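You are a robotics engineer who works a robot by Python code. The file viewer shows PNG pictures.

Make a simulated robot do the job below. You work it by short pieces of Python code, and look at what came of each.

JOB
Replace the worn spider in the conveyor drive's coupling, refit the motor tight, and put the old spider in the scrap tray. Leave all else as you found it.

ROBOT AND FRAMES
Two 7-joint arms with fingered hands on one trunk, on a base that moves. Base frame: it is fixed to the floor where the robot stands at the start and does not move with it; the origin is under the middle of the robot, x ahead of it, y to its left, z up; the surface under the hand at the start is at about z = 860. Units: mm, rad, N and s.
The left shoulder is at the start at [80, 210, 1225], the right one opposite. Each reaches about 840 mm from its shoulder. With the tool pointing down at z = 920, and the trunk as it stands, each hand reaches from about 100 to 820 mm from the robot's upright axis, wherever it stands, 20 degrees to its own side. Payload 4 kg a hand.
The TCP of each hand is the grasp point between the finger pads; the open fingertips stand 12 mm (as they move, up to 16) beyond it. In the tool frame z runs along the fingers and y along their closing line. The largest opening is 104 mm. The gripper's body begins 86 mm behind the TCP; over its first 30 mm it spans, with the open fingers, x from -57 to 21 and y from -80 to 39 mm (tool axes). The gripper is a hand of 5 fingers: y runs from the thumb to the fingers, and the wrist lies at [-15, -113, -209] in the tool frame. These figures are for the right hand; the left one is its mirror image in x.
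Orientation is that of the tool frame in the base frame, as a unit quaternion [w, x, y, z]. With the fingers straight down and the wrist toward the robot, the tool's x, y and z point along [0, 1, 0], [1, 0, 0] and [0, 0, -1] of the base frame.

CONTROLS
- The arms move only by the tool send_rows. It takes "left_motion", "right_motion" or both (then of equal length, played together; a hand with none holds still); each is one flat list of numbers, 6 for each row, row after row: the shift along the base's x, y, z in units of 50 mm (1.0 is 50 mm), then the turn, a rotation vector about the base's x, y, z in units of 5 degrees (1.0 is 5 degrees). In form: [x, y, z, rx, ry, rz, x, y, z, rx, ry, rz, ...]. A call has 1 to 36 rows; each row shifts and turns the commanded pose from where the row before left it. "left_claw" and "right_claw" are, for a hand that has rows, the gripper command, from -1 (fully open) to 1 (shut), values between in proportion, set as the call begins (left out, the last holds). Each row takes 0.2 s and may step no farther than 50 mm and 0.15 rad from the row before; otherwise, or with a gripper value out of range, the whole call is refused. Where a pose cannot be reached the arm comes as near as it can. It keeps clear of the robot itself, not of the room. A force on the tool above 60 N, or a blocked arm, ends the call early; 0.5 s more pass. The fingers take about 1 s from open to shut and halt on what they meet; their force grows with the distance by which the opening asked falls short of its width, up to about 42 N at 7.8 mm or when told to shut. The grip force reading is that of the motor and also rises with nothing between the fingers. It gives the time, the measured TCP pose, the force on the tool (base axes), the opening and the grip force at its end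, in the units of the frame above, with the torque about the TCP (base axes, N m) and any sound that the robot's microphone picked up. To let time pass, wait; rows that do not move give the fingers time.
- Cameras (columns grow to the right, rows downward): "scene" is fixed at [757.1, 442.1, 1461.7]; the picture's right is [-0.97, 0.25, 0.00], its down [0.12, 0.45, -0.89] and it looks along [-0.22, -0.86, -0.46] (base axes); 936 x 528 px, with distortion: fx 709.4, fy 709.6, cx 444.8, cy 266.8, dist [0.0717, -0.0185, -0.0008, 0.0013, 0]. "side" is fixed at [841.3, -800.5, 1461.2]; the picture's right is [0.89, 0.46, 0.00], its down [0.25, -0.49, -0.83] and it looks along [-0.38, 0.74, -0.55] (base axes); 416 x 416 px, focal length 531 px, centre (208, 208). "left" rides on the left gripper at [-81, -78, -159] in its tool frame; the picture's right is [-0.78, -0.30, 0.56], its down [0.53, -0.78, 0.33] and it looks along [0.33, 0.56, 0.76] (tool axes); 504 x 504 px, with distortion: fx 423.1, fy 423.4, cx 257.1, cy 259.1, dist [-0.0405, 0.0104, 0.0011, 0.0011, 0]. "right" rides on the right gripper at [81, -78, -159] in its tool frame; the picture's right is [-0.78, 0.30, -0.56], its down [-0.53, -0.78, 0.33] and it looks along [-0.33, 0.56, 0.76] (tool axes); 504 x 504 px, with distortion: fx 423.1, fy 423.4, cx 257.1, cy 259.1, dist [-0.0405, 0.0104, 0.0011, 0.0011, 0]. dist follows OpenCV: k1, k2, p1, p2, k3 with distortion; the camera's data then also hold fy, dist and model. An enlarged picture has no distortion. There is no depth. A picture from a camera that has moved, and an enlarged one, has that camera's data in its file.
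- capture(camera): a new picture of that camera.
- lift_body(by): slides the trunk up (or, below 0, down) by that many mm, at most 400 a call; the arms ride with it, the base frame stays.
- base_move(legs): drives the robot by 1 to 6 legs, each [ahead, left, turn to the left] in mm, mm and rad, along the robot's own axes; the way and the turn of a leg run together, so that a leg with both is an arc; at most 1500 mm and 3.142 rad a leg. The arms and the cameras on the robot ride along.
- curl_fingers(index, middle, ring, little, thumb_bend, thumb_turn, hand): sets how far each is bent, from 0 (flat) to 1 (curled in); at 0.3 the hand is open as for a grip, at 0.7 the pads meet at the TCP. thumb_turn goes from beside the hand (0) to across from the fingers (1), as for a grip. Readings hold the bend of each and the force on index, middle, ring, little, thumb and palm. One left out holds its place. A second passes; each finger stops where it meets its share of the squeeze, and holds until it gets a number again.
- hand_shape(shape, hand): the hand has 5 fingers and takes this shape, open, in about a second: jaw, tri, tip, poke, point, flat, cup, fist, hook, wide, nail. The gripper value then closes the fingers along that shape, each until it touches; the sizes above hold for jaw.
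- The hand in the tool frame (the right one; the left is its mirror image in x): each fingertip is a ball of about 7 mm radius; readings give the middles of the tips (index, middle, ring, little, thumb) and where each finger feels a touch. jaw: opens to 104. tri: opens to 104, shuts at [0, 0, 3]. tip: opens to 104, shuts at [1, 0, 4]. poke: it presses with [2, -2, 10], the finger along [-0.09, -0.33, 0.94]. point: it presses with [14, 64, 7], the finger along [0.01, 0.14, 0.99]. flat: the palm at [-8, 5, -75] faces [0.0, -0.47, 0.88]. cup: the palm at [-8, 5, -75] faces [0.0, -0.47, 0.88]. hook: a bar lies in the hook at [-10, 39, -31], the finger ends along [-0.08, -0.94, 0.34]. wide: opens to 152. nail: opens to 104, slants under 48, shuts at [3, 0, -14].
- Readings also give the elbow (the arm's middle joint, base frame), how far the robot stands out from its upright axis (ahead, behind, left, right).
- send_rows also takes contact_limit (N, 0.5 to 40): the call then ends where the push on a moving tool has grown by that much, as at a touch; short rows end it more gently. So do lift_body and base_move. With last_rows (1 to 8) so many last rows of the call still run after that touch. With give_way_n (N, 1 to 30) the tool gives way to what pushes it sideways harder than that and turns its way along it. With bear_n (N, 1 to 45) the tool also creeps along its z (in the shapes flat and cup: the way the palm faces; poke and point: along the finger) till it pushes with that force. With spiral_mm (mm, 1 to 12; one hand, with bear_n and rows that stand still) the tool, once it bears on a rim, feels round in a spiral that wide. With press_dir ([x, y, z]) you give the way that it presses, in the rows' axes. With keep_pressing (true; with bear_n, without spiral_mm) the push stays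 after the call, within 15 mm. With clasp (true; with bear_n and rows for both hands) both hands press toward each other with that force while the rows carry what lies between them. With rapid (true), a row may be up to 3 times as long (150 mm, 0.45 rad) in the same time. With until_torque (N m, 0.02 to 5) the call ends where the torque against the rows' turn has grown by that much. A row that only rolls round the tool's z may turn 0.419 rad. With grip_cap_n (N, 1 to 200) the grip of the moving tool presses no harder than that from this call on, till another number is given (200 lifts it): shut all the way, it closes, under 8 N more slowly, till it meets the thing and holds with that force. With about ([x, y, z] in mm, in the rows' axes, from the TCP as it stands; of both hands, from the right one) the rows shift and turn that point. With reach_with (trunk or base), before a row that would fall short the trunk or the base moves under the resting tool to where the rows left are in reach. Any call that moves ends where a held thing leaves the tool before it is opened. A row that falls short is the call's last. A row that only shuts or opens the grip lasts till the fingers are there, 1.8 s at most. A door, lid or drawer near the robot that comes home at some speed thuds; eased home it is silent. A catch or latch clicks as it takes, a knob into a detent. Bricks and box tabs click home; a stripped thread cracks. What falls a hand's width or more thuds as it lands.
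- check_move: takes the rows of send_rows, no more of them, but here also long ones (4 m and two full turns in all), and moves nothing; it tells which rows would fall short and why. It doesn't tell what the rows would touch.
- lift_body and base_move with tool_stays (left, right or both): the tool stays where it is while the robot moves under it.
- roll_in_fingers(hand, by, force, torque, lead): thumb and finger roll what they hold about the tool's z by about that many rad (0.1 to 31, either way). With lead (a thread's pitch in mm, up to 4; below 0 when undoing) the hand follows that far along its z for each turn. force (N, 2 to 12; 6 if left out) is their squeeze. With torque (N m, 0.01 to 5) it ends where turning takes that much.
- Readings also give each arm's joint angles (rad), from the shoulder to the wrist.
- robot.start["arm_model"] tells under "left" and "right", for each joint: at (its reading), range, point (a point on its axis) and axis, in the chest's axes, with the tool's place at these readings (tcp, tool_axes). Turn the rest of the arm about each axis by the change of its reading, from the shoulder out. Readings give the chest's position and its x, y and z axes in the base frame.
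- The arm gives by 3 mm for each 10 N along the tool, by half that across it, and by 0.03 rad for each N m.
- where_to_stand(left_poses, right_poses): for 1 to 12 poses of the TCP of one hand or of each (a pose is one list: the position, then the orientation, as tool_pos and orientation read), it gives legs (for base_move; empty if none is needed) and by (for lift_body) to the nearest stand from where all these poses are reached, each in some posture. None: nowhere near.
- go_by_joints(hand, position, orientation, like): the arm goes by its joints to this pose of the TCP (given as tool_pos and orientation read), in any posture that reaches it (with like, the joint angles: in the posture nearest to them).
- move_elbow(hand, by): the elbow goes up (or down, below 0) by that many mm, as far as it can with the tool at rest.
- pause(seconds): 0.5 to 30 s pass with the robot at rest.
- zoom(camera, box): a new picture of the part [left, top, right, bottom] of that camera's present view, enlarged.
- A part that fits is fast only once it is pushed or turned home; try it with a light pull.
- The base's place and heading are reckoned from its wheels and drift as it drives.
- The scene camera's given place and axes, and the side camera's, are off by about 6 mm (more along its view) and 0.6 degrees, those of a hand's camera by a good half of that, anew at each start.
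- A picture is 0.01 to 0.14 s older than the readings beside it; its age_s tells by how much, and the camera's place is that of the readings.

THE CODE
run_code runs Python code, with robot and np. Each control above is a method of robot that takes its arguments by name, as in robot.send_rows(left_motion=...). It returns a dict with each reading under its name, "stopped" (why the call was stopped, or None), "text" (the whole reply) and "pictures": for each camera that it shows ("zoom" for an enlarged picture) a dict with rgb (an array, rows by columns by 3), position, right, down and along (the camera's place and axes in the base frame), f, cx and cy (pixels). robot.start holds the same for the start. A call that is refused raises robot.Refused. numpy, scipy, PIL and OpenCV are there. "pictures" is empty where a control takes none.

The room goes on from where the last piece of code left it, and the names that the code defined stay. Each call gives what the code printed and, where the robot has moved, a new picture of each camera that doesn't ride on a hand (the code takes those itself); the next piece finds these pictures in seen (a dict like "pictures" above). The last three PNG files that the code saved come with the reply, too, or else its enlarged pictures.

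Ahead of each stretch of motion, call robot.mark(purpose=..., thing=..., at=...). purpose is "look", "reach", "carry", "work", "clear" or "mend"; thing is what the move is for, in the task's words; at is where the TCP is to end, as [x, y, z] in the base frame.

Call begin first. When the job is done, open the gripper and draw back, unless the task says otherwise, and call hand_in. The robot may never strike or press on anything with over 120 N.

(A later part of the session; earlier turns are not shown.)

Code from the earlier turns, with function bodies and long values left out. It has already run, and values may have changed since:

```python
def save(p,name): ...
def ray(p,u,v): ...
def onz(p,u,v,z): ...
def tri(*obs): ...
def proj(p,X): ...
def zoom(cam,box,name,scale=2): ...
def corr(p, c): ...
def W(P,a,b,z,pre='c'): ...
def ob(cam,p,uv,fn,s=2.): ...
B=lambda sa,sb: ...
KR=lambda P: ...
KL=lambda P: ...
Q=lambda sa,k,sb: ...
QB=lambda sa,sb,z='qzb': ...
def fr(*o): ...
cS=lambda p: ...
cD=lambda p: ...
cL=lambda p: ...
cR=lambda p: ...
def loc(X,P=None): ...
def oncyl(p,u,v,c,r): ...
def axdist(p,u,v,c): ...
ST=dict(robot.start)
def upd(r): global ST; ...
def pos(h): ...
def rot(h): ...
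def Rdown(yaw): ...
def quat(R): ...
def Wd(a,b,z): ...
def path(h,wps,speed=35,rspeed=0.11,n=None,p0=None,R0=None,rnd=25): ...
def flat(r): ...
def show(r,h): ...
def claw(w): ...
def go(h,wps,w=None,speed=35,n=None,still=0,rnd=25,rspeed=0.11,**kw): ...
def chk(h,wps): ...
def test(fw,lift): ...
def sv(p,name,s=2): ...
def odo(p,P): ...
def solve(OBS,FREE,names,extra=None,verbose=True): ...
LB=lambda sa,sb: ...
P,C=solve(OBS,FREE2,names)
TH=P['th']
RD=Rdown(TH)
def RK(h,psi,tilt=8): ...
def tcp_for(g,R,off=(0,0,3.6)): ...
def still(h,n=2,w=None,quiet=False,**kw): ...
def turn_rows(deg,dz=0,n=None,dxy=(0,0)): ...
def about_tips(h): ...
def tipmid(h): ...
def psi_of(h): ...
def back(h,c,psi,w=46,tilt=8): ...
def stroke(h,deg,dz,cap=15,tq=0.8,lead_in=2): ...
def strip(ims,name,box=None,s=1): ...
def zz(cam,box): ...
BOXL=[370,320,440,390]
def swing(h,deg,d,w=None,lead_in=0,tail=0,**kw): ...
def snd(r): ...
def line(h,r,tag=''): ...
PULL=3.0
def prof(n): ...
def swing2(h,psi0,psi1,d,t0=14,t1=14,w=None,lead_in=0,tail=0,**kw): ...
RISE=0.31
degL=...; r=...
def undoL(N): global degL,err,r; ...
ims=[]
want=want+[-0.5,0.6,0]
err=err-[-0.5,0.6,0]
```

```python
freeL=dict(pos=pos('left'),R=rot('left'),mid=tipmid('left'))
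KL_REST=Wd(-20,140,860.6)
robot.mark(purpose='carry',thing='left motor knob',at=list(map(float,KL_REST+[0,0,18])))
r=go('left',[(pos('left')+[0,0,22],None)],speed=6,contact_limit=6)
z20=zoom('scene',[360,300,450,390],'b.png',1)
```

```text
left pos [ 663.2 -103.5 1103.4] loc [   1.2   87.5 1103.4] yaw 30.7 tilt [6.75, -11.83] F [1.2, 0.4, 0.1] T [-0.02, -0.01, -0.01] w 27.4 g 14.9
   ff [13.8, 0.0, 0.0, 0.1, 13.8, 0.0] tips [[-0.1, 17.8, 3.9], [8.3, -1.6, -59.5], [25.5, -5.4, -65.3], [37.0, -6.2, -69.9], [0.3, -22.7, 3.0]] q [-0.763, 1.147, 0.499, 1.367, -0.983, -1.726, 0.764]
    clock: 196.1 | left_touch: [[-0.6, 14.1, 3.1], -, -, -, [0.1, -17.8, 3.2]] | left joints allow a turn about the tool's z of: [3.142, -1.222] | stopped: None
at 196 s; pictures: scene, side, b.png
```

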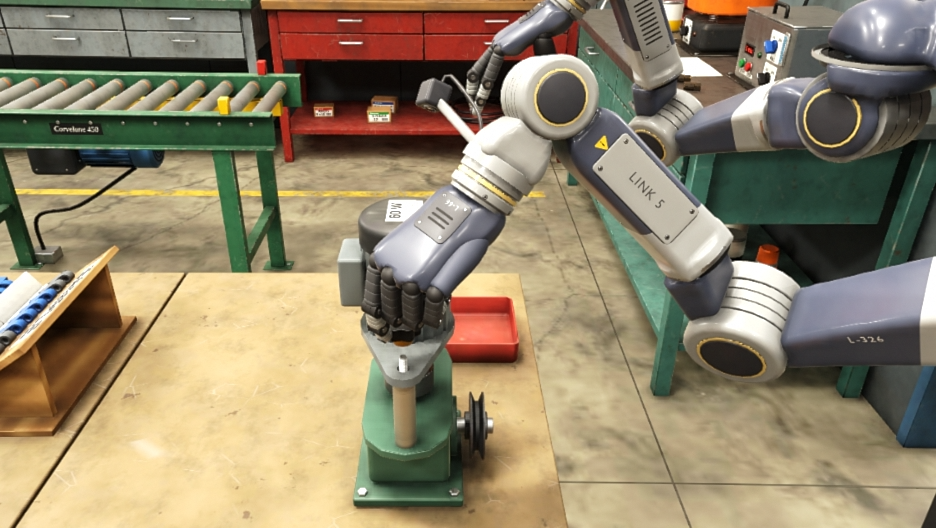

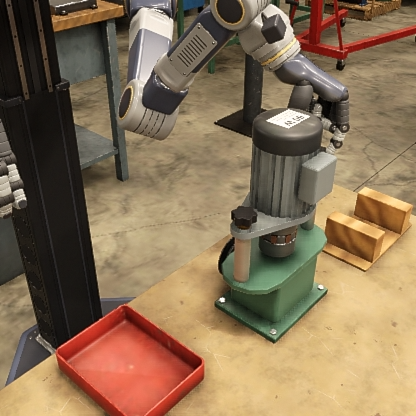

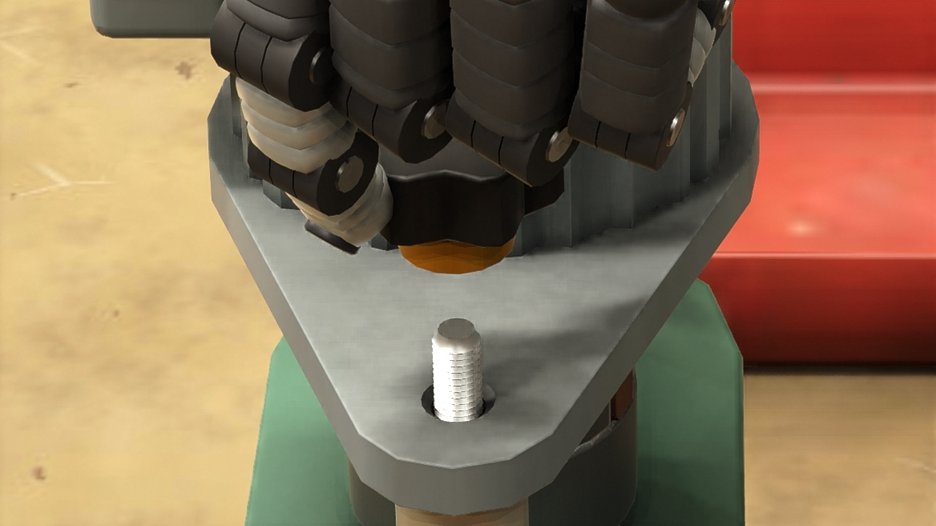

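```python
def atb(p,u,v,b):
    o,d=ray(p,u,v); n=np.array([-np.sin(TH),np.cos(TH),0]); c=Wd(0,b,0); return o+d*((c-o)@n)/(d@n)
print('stud top',loc(atb(cS(z20),456,328,85)),'hole',loc(onz(cS(z20),458,400,1055.4)),'hole w',loc(onz(cS(z20),420,400,1055.4)),loc(onz(cS(z20),496,400,1055.4)),'stud w',loc(atb(cS(z20),433,370,85)),loc(atb(cS(z20),482,370,85)))
print('collar bottom',loc(atb(cS(z20),457,274,85+9.4+2)),'mid',loc(tipmid('left')))
def go2(wl,wr,speed=35,wL=None,wR=None,still=0,rnd=25,dry=False,**kw):
    n=max(len(path('left',wl,speed=speed)),len(path('right',wr,speed=speed)))
    a={}
    for h,wps,w in(('left',wl,wL),('right',wr,wR)):
        a[h+'_motion']=flat(np.r_[path(h,wps,speed=speed,n=n,rnd=rnd),np.zeros((still,6))])
        if w is not None and not dry: a[h+'_claw']=claw(w)
    if dry: print(n,robot.check_move(**a)['text']); return
    r=upd(robot.send_rows(**a,**kw)); show(r,['left','right']); return r
KL_REST=Wd(-100,118,860.6)
R0=RK('left',0,14)
wl=[(tcp_for(Wd(-35,125,1095),R0),RK('left',25,14)),(tcp_for(Wd(-95,122,1010),R0),R0),(tcp_for(KL_REST+[0,0,14.3+7],R0),R0)]
wr=[(Wd(-25,-130,1135),RK('right',-5,12)),(Wd(0,-92,1105),RK('right',-10,14))]
go2(wl,wr,dry=True)
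chk('right',[(Wd(0,-85,1074),RK('right',0,14)),(Wd(0,-85,1074),RK('right',-45,14)),(Wd(0,-85,1074),RK('right',0,14)),(Wd(0,-85,1074),RK('right',45,14))])
```

```text
stud top [   0.    85.  1068.2] hole [  -0.1   87.1 1055.4] hole w [   6.1   87.1 1055.4] [  -6.3   87.1 1055.4] stud w [   4.    85.  1059.8] [  -4.    85.  1059.9]
collar bottom [  -1.2   96.4 1086.6] mid [  -0.    85.3 1100. ]
13 every row is in reach
left fingertips at the last pose, as now bent (base frame): [[590.0, -55.0, 881.0], [577.0, -27.0, 940.0], [578.0, -9.0, 942.0], [580.0, 3.0, 944.0], [550.0, -45.0, 882.0]]
right fingertips at the last pose, as now bent (base frame): [[673.0, -294.0, 1105.0], [667.0, -309.0, 1100.0], [660.0, -325.0, 1099.0], [650.0, -342.0, 1114.0], [564.0, -251.0, 1104.0]]
every row is in reach
right fingertips at the last pose, as now bent (base frame): [[665.0, -234.0, 1074.0], [674.0, -248.0, 1069.0], [683.0, -263.0, 1068.0], [691.0, -280.0, 1083.0], [568.0, -299.0, 1073.0]]
at 196 s; pictures: scene, side
```

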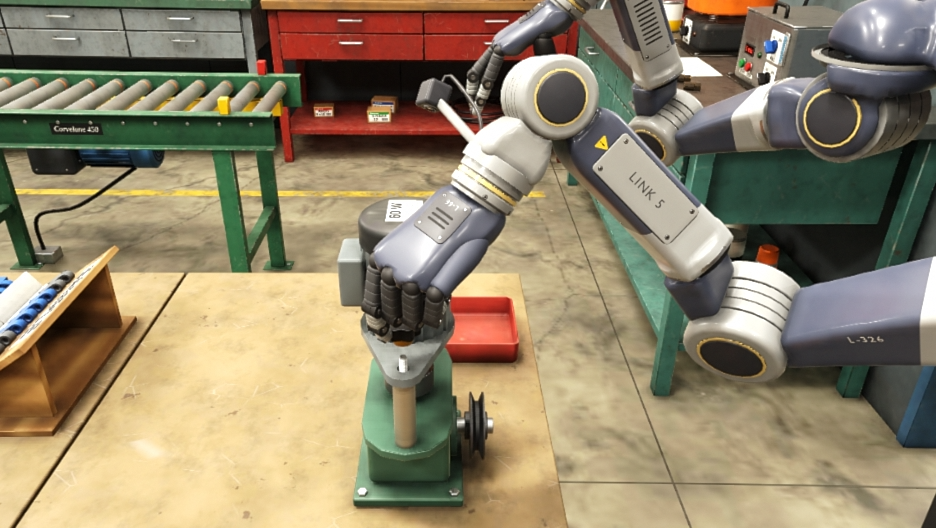

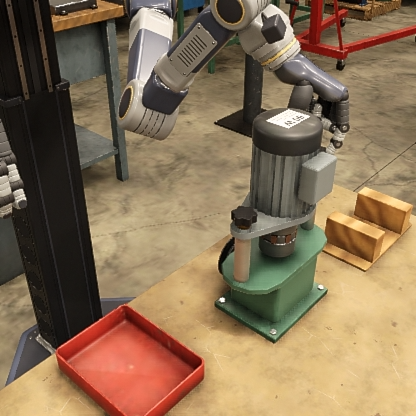

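```python
robot.mark(purpose='carry',thing='left motor knob',at=list(map(float,tcp_for(KL_REST+[0,0,14.3],R0))))
upd(robot.hand_shape(shape='tip',hand='right'))
r=go2(wl,wr,wR=52,speed=30)
z22=zoom('right',[130,230,370,470],'a.png')
z23=zoom('left',[150,230,370,450],'b.png')
print(proj(cR(z22),[KR(P)]))
```

```text
left pos [573.3 -49.8 885.8] loc [-99.2 117.3 885.8] yaw -14.0 tilt [-3.78, -13.63] F [0.0, -0.3, -0.3] T [0.03, -0.01, 0.02] w 27.4 g 15.0
   ff [13.6, 0.1, 0.0, 0.1, 13.7, 0.0] tips [[-0.1, 17.8, 3.9], [8.3, -1.6, -59.5], [25.5, -5.4, -65.3], [37.0, -6.2, -69.9], [0.3, -22.7, 3.0]] q [-0.958, 0.349, 0.922, 1.826, -0.065, -1.381, 0.054]
right pos [ 615.  -276.5 1106.6] loc [  -2.7  -92.  1106.6] yaw -24.3 tilt [5.46, 12.73] F [0.0, 0.5, -0.1] T [0.0, -0.01, 0.05] w 51.2 g 0.0
   ff [0.0, 0.1, 0.1, 0.1, 0.0, 0.0] tips [[0.7, 32.6, 3.9], [-9.1, -4.3, -47.3], [-24.6, -7.9, -54.7], [-36.4, -8.0, -62.3], [-0.2, -34.6, 2.6]] q [0.552, 1.368, -1.028, 1.555, 0.887, -1.557, 1.014]
    clock: 201.1 | left_touch: [[0.6, 13.9, 3.9], -, -, -, [-0.1, -17.6, 2.2]] | left joints allow a turn about the tool's z of: [3.491, -3.142] | right joints allow a turn about the tool's z of: [1.92, -2.269] | stopped: None
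[[396.3 498.6]]
at 201 s; pictures: scene, side, a.png, b.png
```

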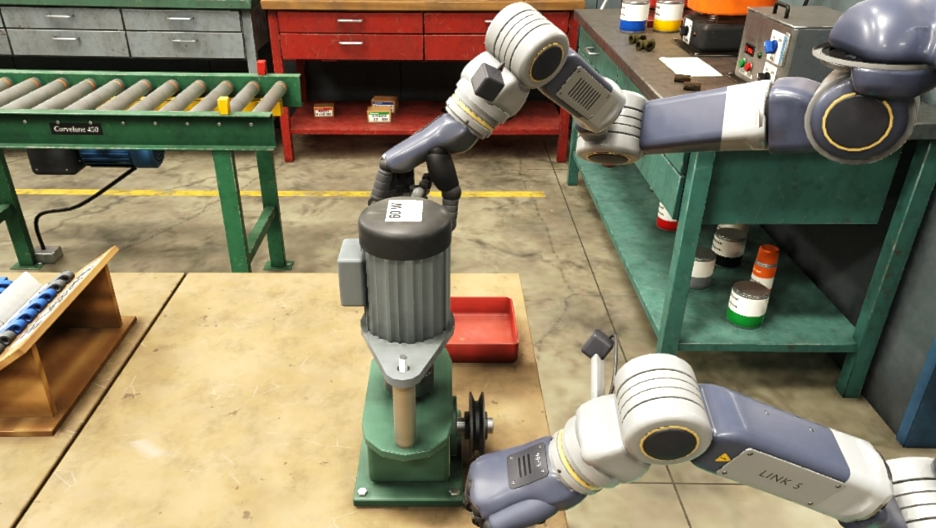

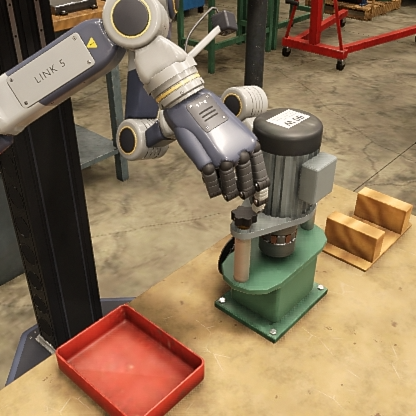

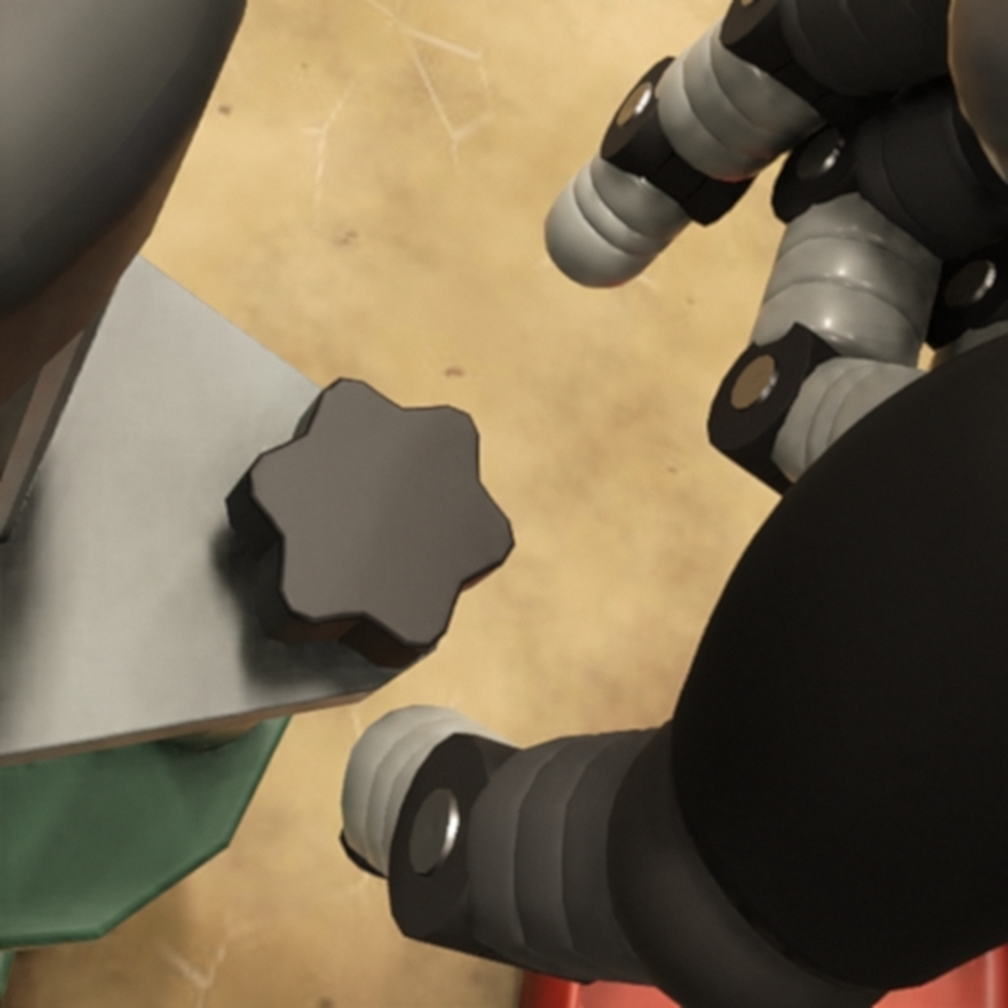

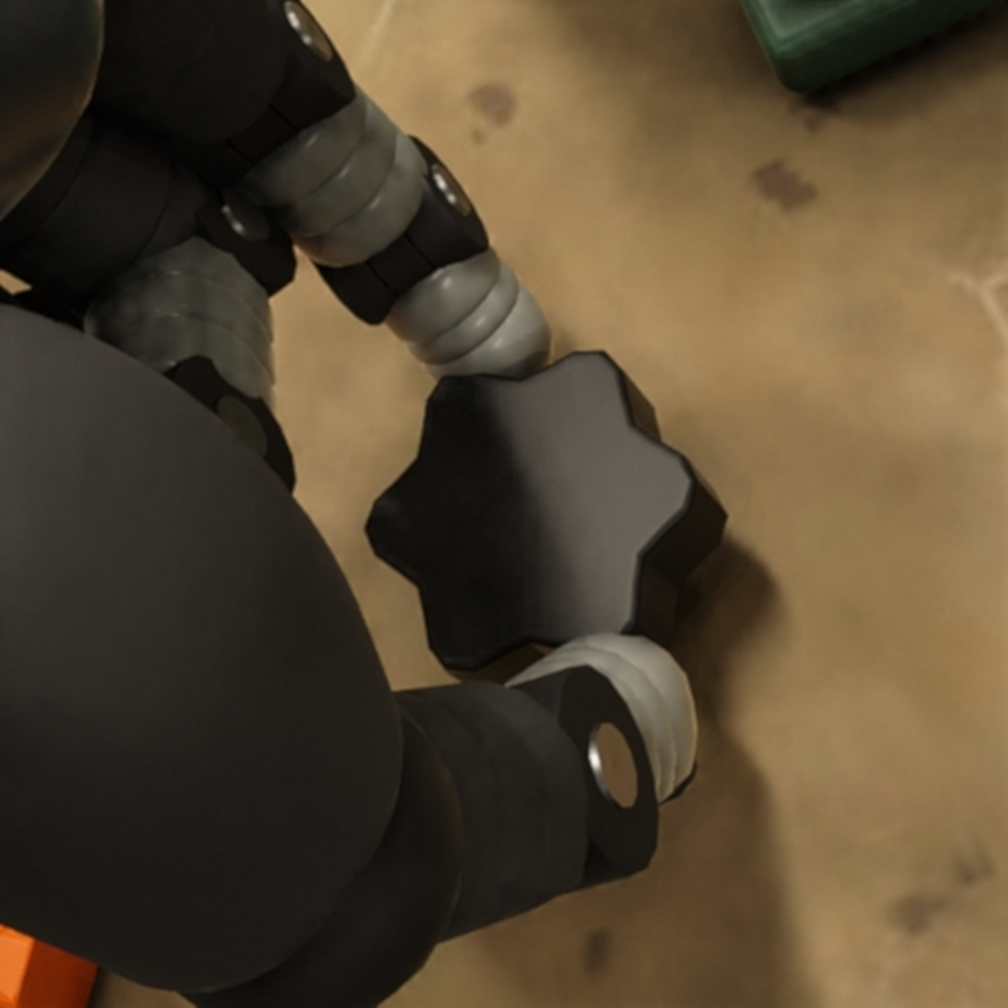

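```python
print('knobR by right cam',onz(cR(z22),382.5,510.5,P['zk']),KR(P))
def touch(h,d,step=2.0,lim=2.5,**kw):
    d=np.array(d,float); n=int(np.ceil(np.linalg.norm(d)/step))
    rows=np.tile(np.r_[d/n/50,0,0,0],(n,1))
    r=upd(robot.send_rows(**{h+'_motion':flat(rows)},contact_limit=lim,**kw)); show(r,h); return r
r=touch('left',[0,0,-13],lim=2.5)
print(tipmid('left'))
z23=zoom('left',[150,230,370,450],'b.png')
```

```text
knobR by right cam [ 617.9 -268.5 1075.8] [619.355489193359, -270.3846500885302, 1075.7948011903216]
left pos [572.7 -50.1 881.4] loc [-99.7 116.9 881.4] yaw -14.2 tilt [-3.8, -13.62] F [0.0, -0.7, 0.4] T [0.01, -0.02, 0.0] w 27.4 g 15.4
   ff [14.2, 0.0, 0.0, 0.0, 14.1, 0.0] tips [[0.1, 18.6, 4.1], [8.3, -1.6, -59.5], [25.5, -5.4, -65.3], [37.0, -6.2, -69.9], [0.3, -22.7, 3.0]] q [-0.958, 0.34, 0.922, 1.817, -0.059, -1.368, 0.056]
    clock: 202.6 | left_touch: [[0.3, 15.4, 4.4], -, -, -, [0.0, -17.9, 2.7]] | left joints allow a turn about the tool's z of: [3.491, -3.142] | stopped in row 5 (left hand): the force on the tool changed by as much as was asked; the commanded pose now lies on the row's line, as far along as the tool got | stopped: stopped in row 5 (left hand): the force on the tool changed by as much as was asked; the commanded pose now lies on the row's line, as far along as the tool got
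[570.5 -50.3 877.9]
at 203 s; pictures: scene, side, b.png
```

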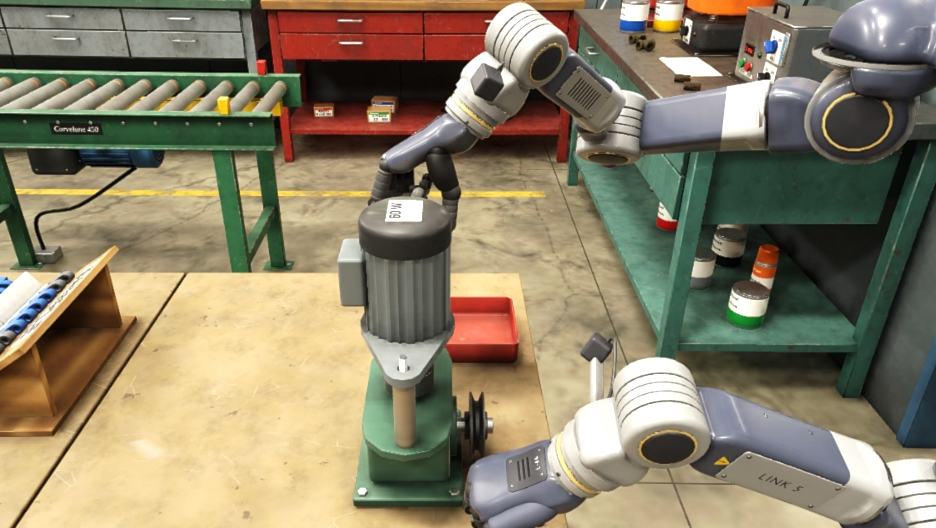

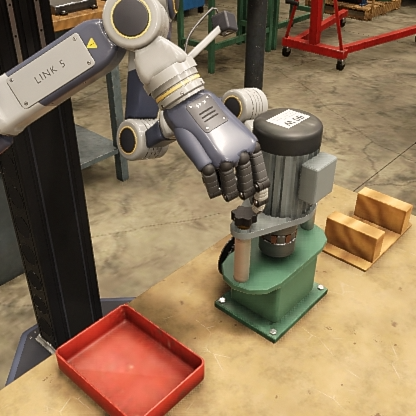

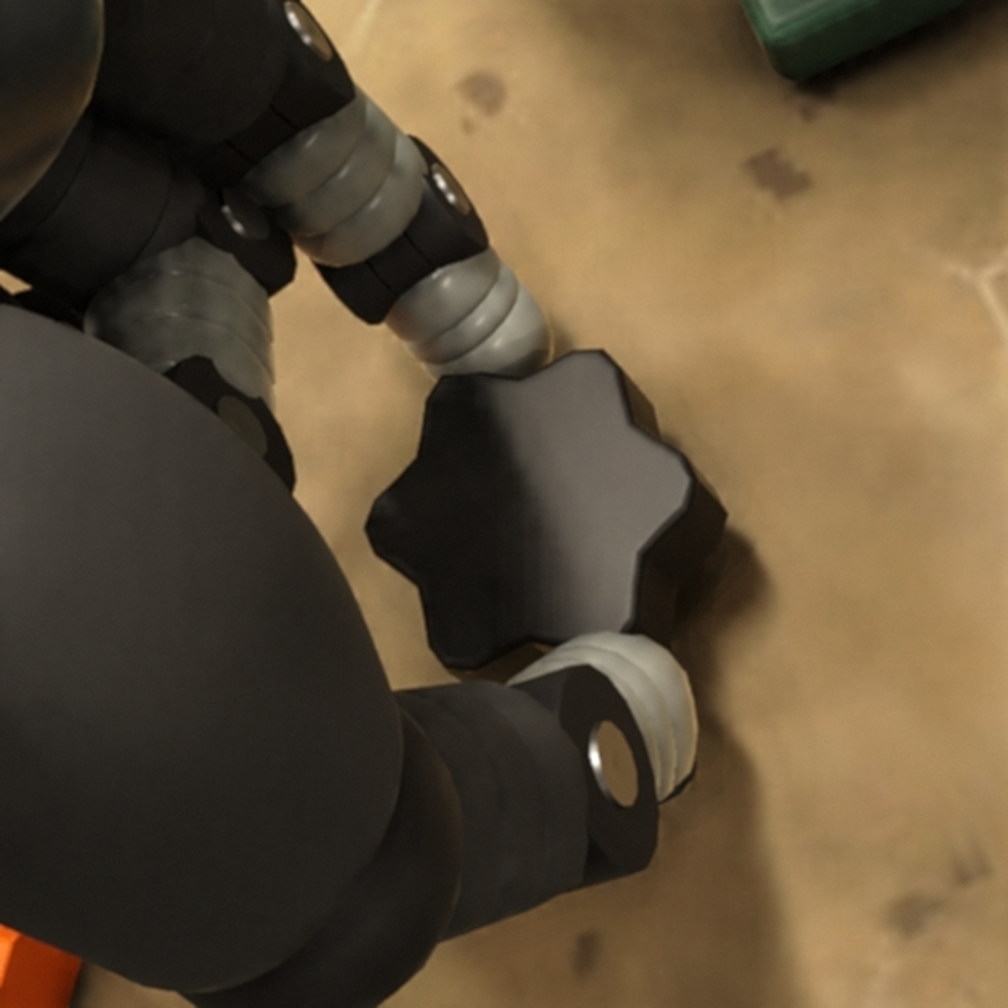

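```python
def nudge(h,d,n=1,tail=3,**kw):
    rows=np.r_[np.tile(np.r_[np.array(d,float)/n/50,0,0,0],(n,1)),np.zeros((tail,6))]
    r=upd(robot.send_rows(**{h+'_motion':flat(rows)},**kw)); line(h,r); return r
r=nudge('left',[0,0,-2])
```

```text
t 203.4 psi 0.1 tcp [572.8 -48.9 879.8] mid [570.2 -49.  876.5] w 27.5 Fm [-0.47, -0.38, 2.95] Tz 0.0 ff 14.1 14.6
at 203 s; pictures: scene, side
```

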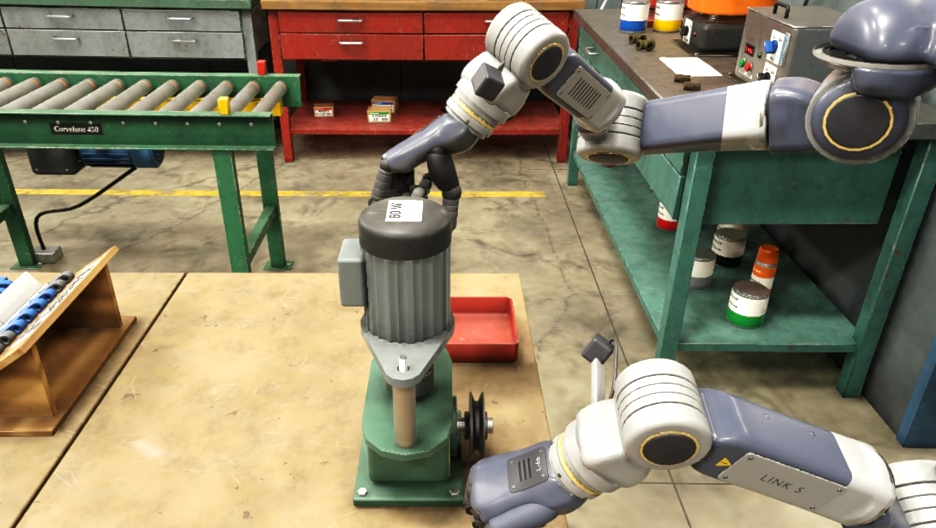

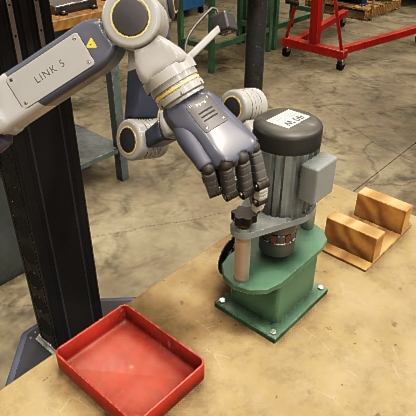

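```python
restL=dict(pos=pos('left'),R=rot('left'),mid=tipmid('left'))
robot.mark(purpose='clear',thing='left motor knob',at=list(map(float,Wd(-70,160,1190))))
r=still('left',1,w=56,quiet=True); line('left',r)
z24=zoom('left',[150,230,370,450],'b.png')
KRc=np.array([618.7,-269.3,1070.3])
RR=RK('right',-45,14)
robot.mark(purpose='reach',thing='right motor knob',at=list(map(float,tcp_for(KRc,RR))))
wl=[(pos('left')+[0,0,50],None),(Wd(-70,160,1190),RD)]
wr=[(tcp_for(KRc+[0,0,22],RR),RK('right',-35,14)),(tcp_for(KRc,RR),RR)]
r=go2(wl,wr,wR=48,speed=35,rnd=12)
z25=zoom('side',[205,175,295,265],'a.png')
```

```text
t 205.1 psi 0.3 tcp [572.4 -50.  878.9] mid [571.6 -51.2 875.3] w 56.0 Fm [-0.2, -0.2, 0.99] Tz 0.0 ff 0.0 0.1  
left pos [ 614.   -17.7 1190.1] loc [ -67.7  158.5 1190.1] yaw -14.6 tilt [-0.16, 0.02] F [0.0, 0.1, -0.6] T [-0.01, 0.01, -0.01] w 56.3 g 0.0
   ff [0.0, 0.0, 0.0, 0.0, 0.1, 0.1] tips [[-0.2, 35.1, 4.4], [9.1, -2.8, -46.9], [25.5, -7.9, -55.9], [36.4, -9.0, -62.0], [-0.6, -36.0, 3.3]] q [-0.707, 1.401, 0.632, 1.639, -0.916, -1.96, -0.45]
right pos [ 619.2 -268.6 1073.8] loc [  -0.6  -83.3 1073.8] yaw -59.4 tilt [11.82, 7.25] F [0.6, -0.1, -0.9] T [0.01, 0.01, -0.01] w 46.8 g 0.1
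   ff [0.0, 0.0, 0.0, 0.0, 0.0, 0.0] tips [[0.0, 31.3, 4.1], [-9.1, -4.3, -47.3], [-24.6, -7.9, -54.7], [-36.5, -8.2, -62.0], [-0.1, -32.1, 3.1]] q [0.356, 1.361, -1.147, 1.508, 0.599, -1.85, 1.672]
    clock: 208.0 | left joints allow a turn about the tool's z of: [0.873, -1.745] | right joints allow a turn about the tool's z of: [1.745, -3.491] | stopped: None
at 208 s; pictures: scene, side, b.png, a.png
```

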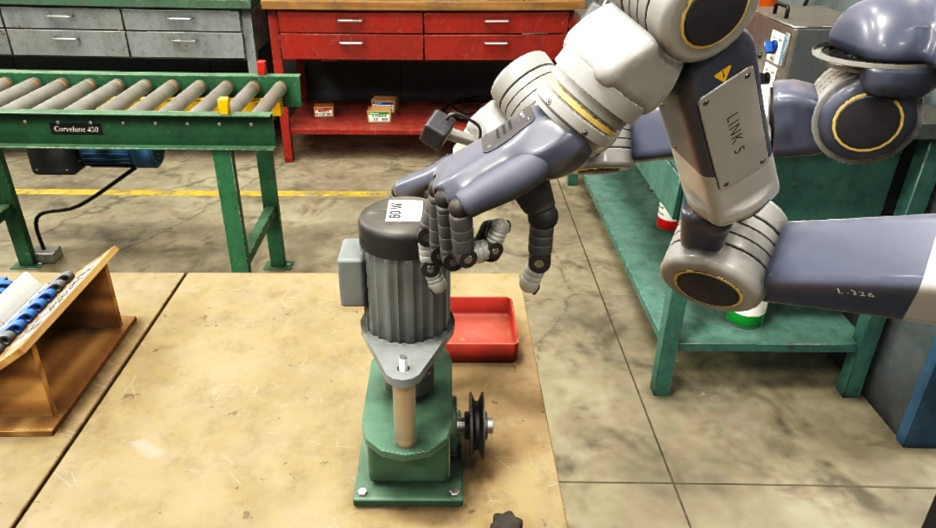

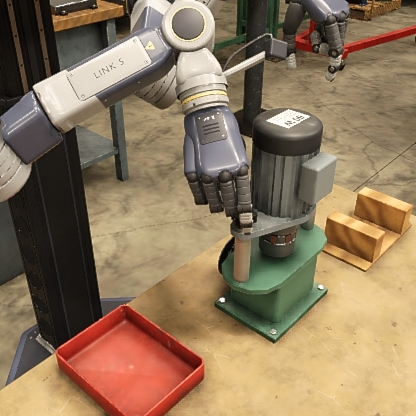

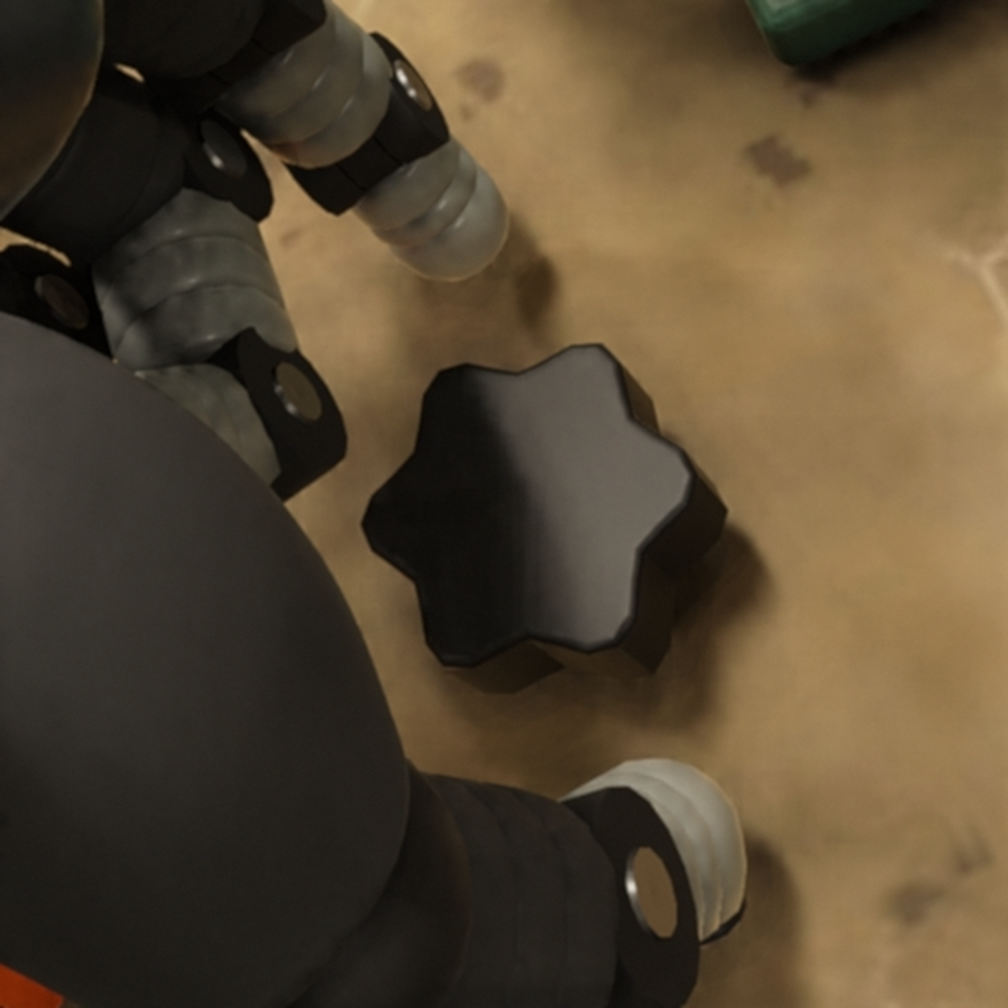

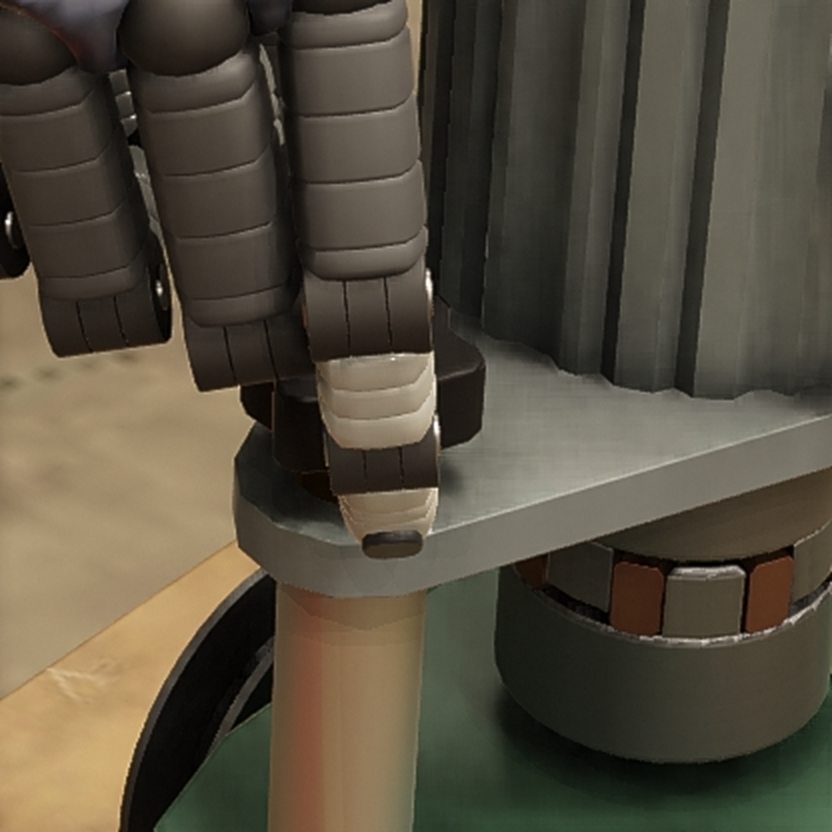

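```python
robot.mark(purpose='work',thing='right motor knob',at=list(map(float,pos('right'))))
startR=pos('right')
r=swing2('right',-45,-35,[0,0,0],w=0,lead_in=1,tail=2,grip_cap_n=22,until_torque=1.0); line('right',r,'turn'); print(ST['right_wrist_torque'])
BOXR=[215,190,285,260]
ims=[zz('side',BOXR)['rgb']]
if not r['stopped']:
    r=swing2('right',-35,45,[0,0,0.3],tail=2,until_torque=1.0); line('right',r,'turn'); print(ST['right_wrist_torque'])
    ims.append(zz('side',BOXR)['rgb'])
degR=90
strip(ims,'a.png',None,1.5)
```

```text
turn t 210.3 psi -35.1 tcp [ 618.5 -270.3 1073.2] mid [ 619.2 -269.3 1070.1] w 24.7 Fm [2.69, -0.21, 0.14] Tz -0.03 ff 21.5 19.6  
[0.0, 0.01, -0.03]
turn t 213.0 psi 45.4 tcp [ 621.2 -268.1 1075.4] mid [ 621.2 -268.1 1071.9] w 24.7 Fm [2.02, 1.37, -0.41] Tz -0.05 ff 22.4 19.5  
[-0.01, -0.05, -0.05]
at 213 s; pictures: scene, side, a.png
```

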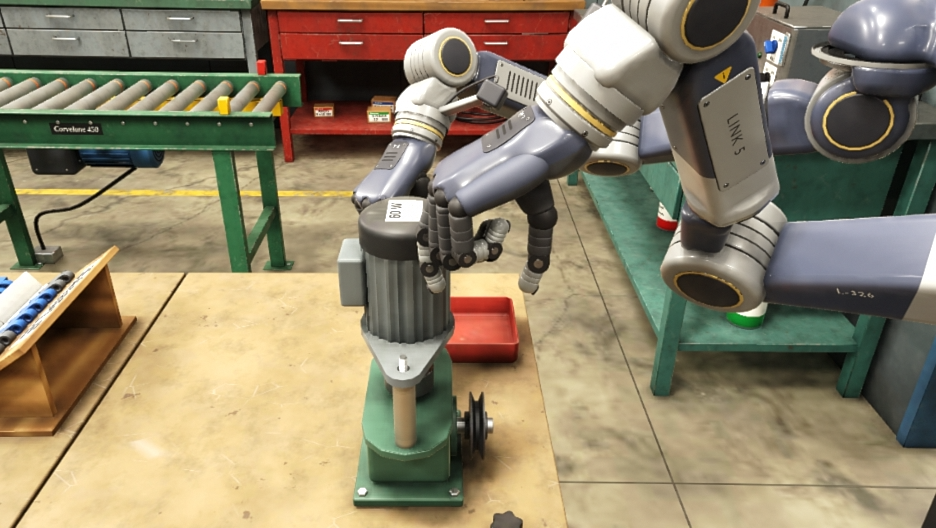

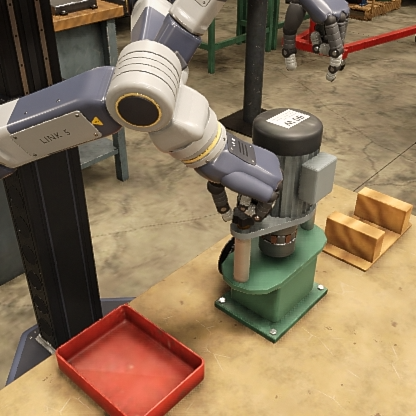

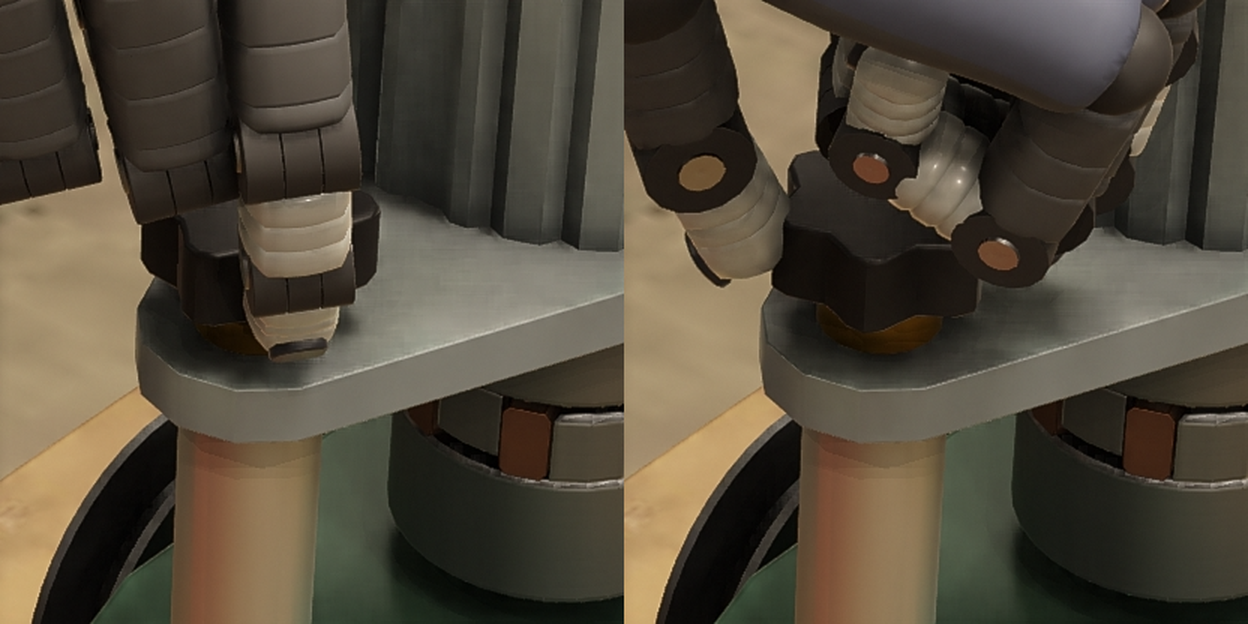

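```python
wantR=startR+[1.0,-0.6,0.3]; errR=startR-wantR; lastpull=0.3; ims=[]
def undoR(N):
    global errR,degR,r,lastpull
    for i in range(N):
        wantR[2]+=RISE
        r=swing2('right',45,-45,-0.35*errR+[0,0,RISE-lastpull],w=44)
        errR=pos('right')-wantR
        if np.linalg.norm(ST['right_ft_force'])>3.2 or r['stopped']: line('right',r,'  back'); break
        pull=3.0 if degR>=1170 else 0.3
        r=swing2('right',-45,45,[0,0,pull],w=0,lead_in=1,tail=3 if pull>1 else 0,grip_cap_n=15,until_torque=0.5); degR+=90; lastpull=pull; line('right',r,str(degR))
        ims.append(zz('side',BOXR)['rgb'])
        F=r.get('right_mean force') or ST['right_ft_force']
        if r['stopped'] or (pull>1 and F[2]>-1.2) or np.linalg.norm(F[:2])>11: break
undoR(6)
strip(ims,'a.png',(70,90,270,290),1.3)
```

```text
180 t 220.1 psi 45.1 tcp [ 621.2 -268.7 1073.6] mid [ 621.2 -268.1 1070.7] w 28.8 Fm [2.6, 0.9, -0.3] Tz -0.04 ff 15.4 12.4  
270 t 227.2 psi 45.2 tcp [ 619.8 -268.9 1074.8] mid [ 619.  -268.5 1071.5] w 26.6 Fm [0.4, 2.3, 0.2] Tz -0.05 ff 15.5 13.3  
360 t 234.2 psi 45.0 tcp [ 621.4 -270.1 1074.5] mid [ 620.7 -269.7 1071.4] w 29.4 Fm [-0.4, -1.5, 2.6] Tz -0.01 ff 13.2 13.9  
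450 t 240.9 psi 45.1 tcp [ 621.2 -270.2 1073.5] mid [ 619.8 -269.4 1070.1] w 27.6 Fm [0.7, -0.1, 2.7] Tz -0.05 ff 14.3 13.6  
540 t 247.9 psi 44.8 tcp [ 622.  -269.2 1073.4] mid [ 620.8 -268.4 1070.2] w 27.7 Fm [-0.4, 0.8, -0.3] Tz 0.01 ff 14.2 13.5  
630 t 254.6 psi 45.1 tcp [ 621.3 -267.4 1075.9] mid [ 618.9 -266.7 1073.1] w 26.7 Fm [-0.4, 3.0, 1.8] Tz -0.02 ff 14.2 14.4
at 255 s; pictures: scene, side, a.png
```

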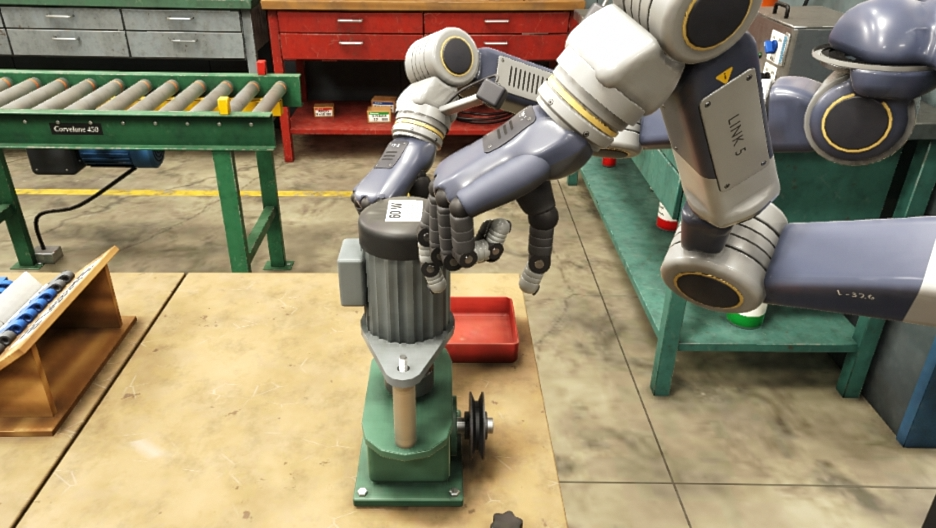

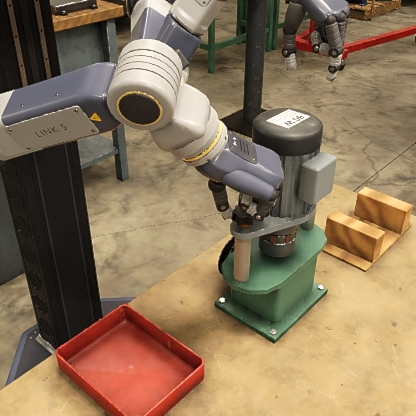

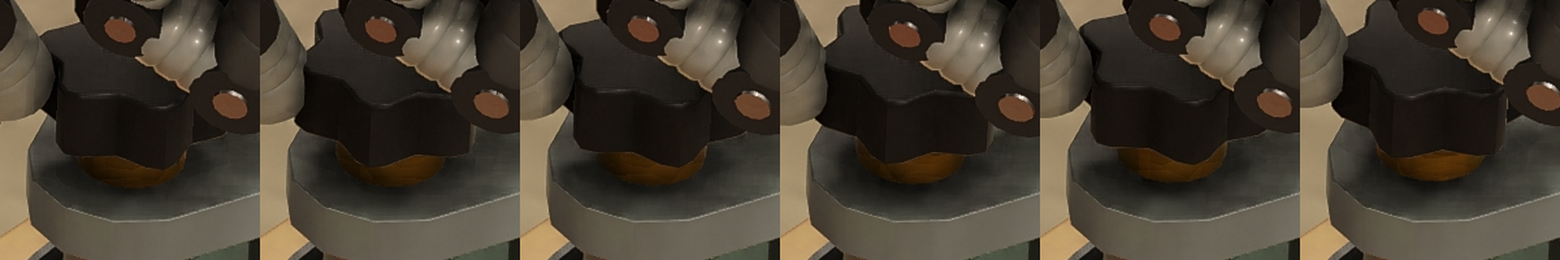

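```python
ims=[]; wantR[2]+=0.5; errR[2]-=0.5
undoR(11)
strip(ims[-6:],'a.png',(70,70,270,270),1.3)
```

```text
720 t 262.2 psi 45.0 tcp [ 620.6 -270.2 1074.8] mid [ 619.7 -269.7 1071.7] w 26.0 Fm [1.6, 0.1, -1.9] Tz -0.04 ff 13.9 12.7  
810 t 270.0 psi 45.1 tcp [ 619.9 -268.9 1076.7] mid [ 618.8 -269.1 1073.7] w 26.2 Fm [1.3, 1.3, 1.0] Tz -0.05 ff 16.6 13.6  
900 t 277.0 psi 44.9 tcp [ 621.1 -270.3 1075.7] mid [ 620.4 -268.9 1072.6] w 28.1 Fm [2.2, -1.3, 1.6] Tz -0.04 ff 13.8 13.4  
990 t 284.1 psi 45.1 tcp [ 620.3 -268.5 1076.7] mid [ 619.  -268.2 1073.3] w 26.5 Fm [1.5, 1.2, 2.2] Tz 0.02 ff 15.8 13.6  
1080 t 291.1 psi 45.2 tcp [ 620.8 -269.8 1076.2] mid [ 619.3 -269.4 1073.3] w 28.7 Fm [1.5, 0.2, 1.4] Tz -0.02 ff 14.5 13.8  
1170 t 298.0 psi 45.0 tcp [ 620.7 -269.2 1077.4] mid [ 618.5 -269.3 1073.7] w 24.6 Fm [0.4, -2.2, 0.1] Tz -0.02 ff 14.2 15.3  
1260 t 305.2 psi 45.4 tcp [ 622.4 -266.8 1077.9] mid [ 620.1 -266.6 1074.3] w 24.4 Fm [-2.19, 3.44, -3.83] Tz -0.03 ff 13.8 14.4  
1350 t 313.3 psi 44.8 tcp [ 622.  -268.2 1080.8] mid [ 619.8 -267.1 1077.8] w 25.2 Fm [0.53, -0.57, -4.05] Tz -0.03 ff 14.6 13.5  
1440 t 321.9 psi 45.0 tcp [ 619.8 -269.1 1079.8] mid [ 619.5 -268.1 1076.7] w 27.8 Fm [-2.76, 2.3, -5.39] Tz -0.03 ff 12.0 13.6  
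1530 t 329.7 psi 45.0 tcp [ 622.  -268.5 1081.6] mid [ 621.6 -267.8 1078.3] w 28.0 Fm [-2.34, 0.05, 0.19] Tz -0.01 ff 12.8 15.1
at 330 s; pictures: scene, side, a.png
```

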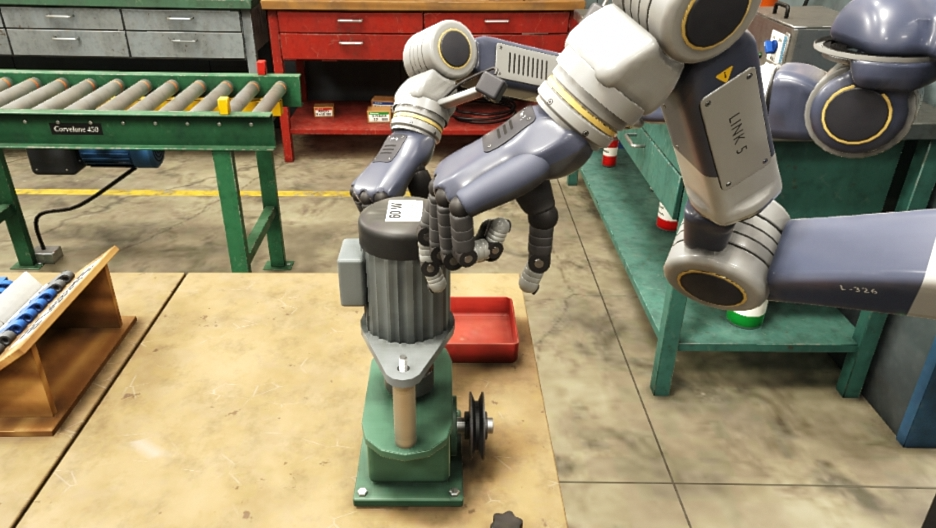

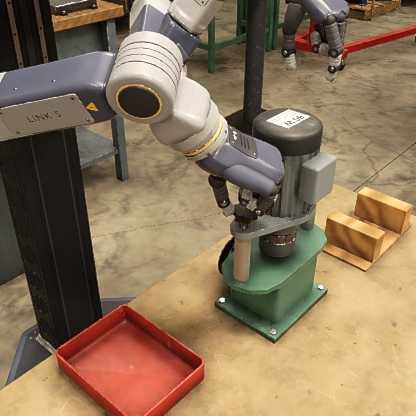

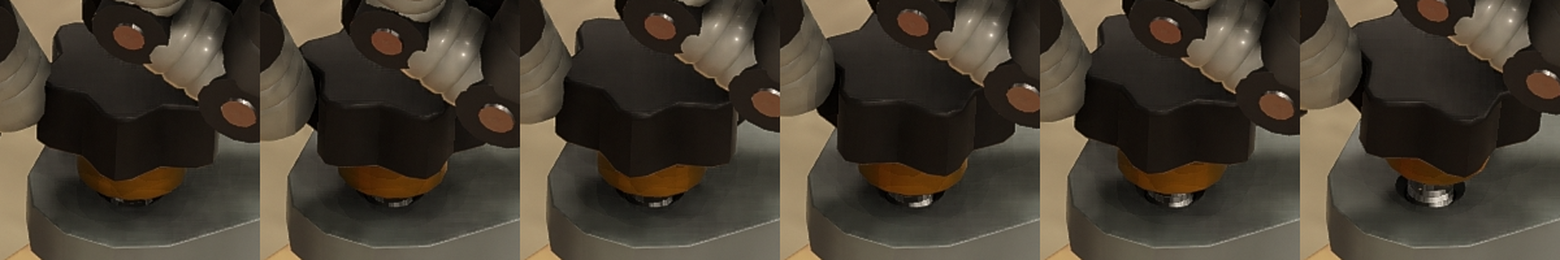

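```python
freeR=dict(pos=pos('right'),R=rot('right'),mid=tipmid('right'))
KR_REST=Wd(-100,-112,862.5); R0r=RK('right',0,14)
robot.mark(purpose='carry',thing='right motor knob',at=list(map(float,tcp_for(KR_REST+[0,0,14],R0r))))
r=go('right',[(pos('right')+[0,0,20],None)],speed=7,contact_limit=7)
z26=zoom('side',[205,175,295,265],'c.png')
if not r['stopped']:
    upd(robot.hand_shape(shape='jaw',hand='left'))
    wr=[(tcp_for(Wd(-35,-125,1095),R0r),RK('right',25,14)),(tcp_for(Wd(-95,-118,1010),R0r),R0r),(tcp_for(KR_REST+[0,0,14+6],R0r),R0r)]
    wl=[(Wd(-40,90,1215),RD),(Wd(0,-5,1212),RD)]
    go2(wl,wr,dry=True)
    r=go2(wl,wr,wL=104,speed=30)
    p=robot.capture(camera='left')['pictures']['left']; sv(p,'a.png'); pl3=p
    z27=zoom('right',[140,230,360,450],'b.png')
```

```text
right pos [ 621.9 -269.1 1103.6] loc [   2.1  -83.1 1103.6] yaw 30.7 tilt [-6.89, 12.03] F [0.1, 0.6, -0.2] T [-0.06, -0.03, 0.0] w 27.4 g 15.3
   ff [14.1, 0.0, 0.0, 0.0, 14.1, 0.0] tips [[0.0, 20.8, 3.8], [-8.7, -3.2, -58.4], [-25.4, -5.3, -65.5], [-36.9, -6.6, -70.8], [-0.4, -20.9, 2.7]] q [0.588, 1.511, -1.201, 1.122, 1.735, -1.3, -0.211]
    clock: 331.1 | right_touch: [[-0.2, 16.3, 3.8], -, -, -, [-2.3, -16.1, 3.5]] | right joints allow a turn about the tool's z of: [2.269, -1.047] | stopped: None
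13 every row is in reach
left fingertips at the last pose, as now bent (base frame): [[693.0, -209.0, 1208.0], [694.0, -192.0, 1206.0], [698.0, -176.0, 1210.0], [697.0, -159.0, 1227.0], [581.0, -174.0, 1209.0]]
right fingertips at the last pose, as now bent (base frame): [[536.0, -277.0, 882.0], [507.0, -294.0, 940.0], [501.0, -310.0, 944.0], [497.0, -322.0, 946.0], [495.0, -267.0, 883.0]]
left pos [ 637.5 -188.3 1211.8] loc [  -2.7   -1.  1211.8] yaw -14.5 tilt [0.18, 0.14] F [0.2, 0.0, -0.6] T [0.0, -0.01, -0.02] w 103.9 g 0.0
   ff [0.0, 0.0, 0.0, 0.0, 0.0, 0.0] tips [[-5.8, 59.2, 2.8], [10.5, 59.0, 3.8], [28.1, 58.3, 0.0], [43.4, 57.1, -18.7], [-0.1, -60.2, 1.9]] q [-0.89, 1.576, 0.716, 1.075, -1.079, -1.651, 0.003]
right pos [ 514.4 -272.8  885.2] loc [-101.1 -113.3  885.2] yaw -14.1 tilt [3.03, 13.33] F [0.1, -0.9, -0.8] T [0.0, -0.05, 0.01] w 27.5 g 15.0
   ff [13.4, 0.0, 0.1, 0.0, 13.5, 0.0] tips [[0.0, 20.8, 3.8], [-8.7, -3.2, -58.4], [-25.4, -5.3, -65.5], [-36.9, -6.6, -70.8], [-0.4, -20.9, 2.7]] q [1.018, 1.133, -1.805, 1.838, 0.637, -0.935, 1.138]
    clock: 335.2 | right_touch: [[0.4, 17.1, 4.2], -, -, -, [-1.1, -16.1, 2.6]] | left joints allow a turn about the tool's z of: [1.745, -1.047] | right joints allow a turn about the tool's z of: [2.269, -0.524] | stopped: None
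at 335 s; pictures: scene, side, c.png, a.png, b.png
```

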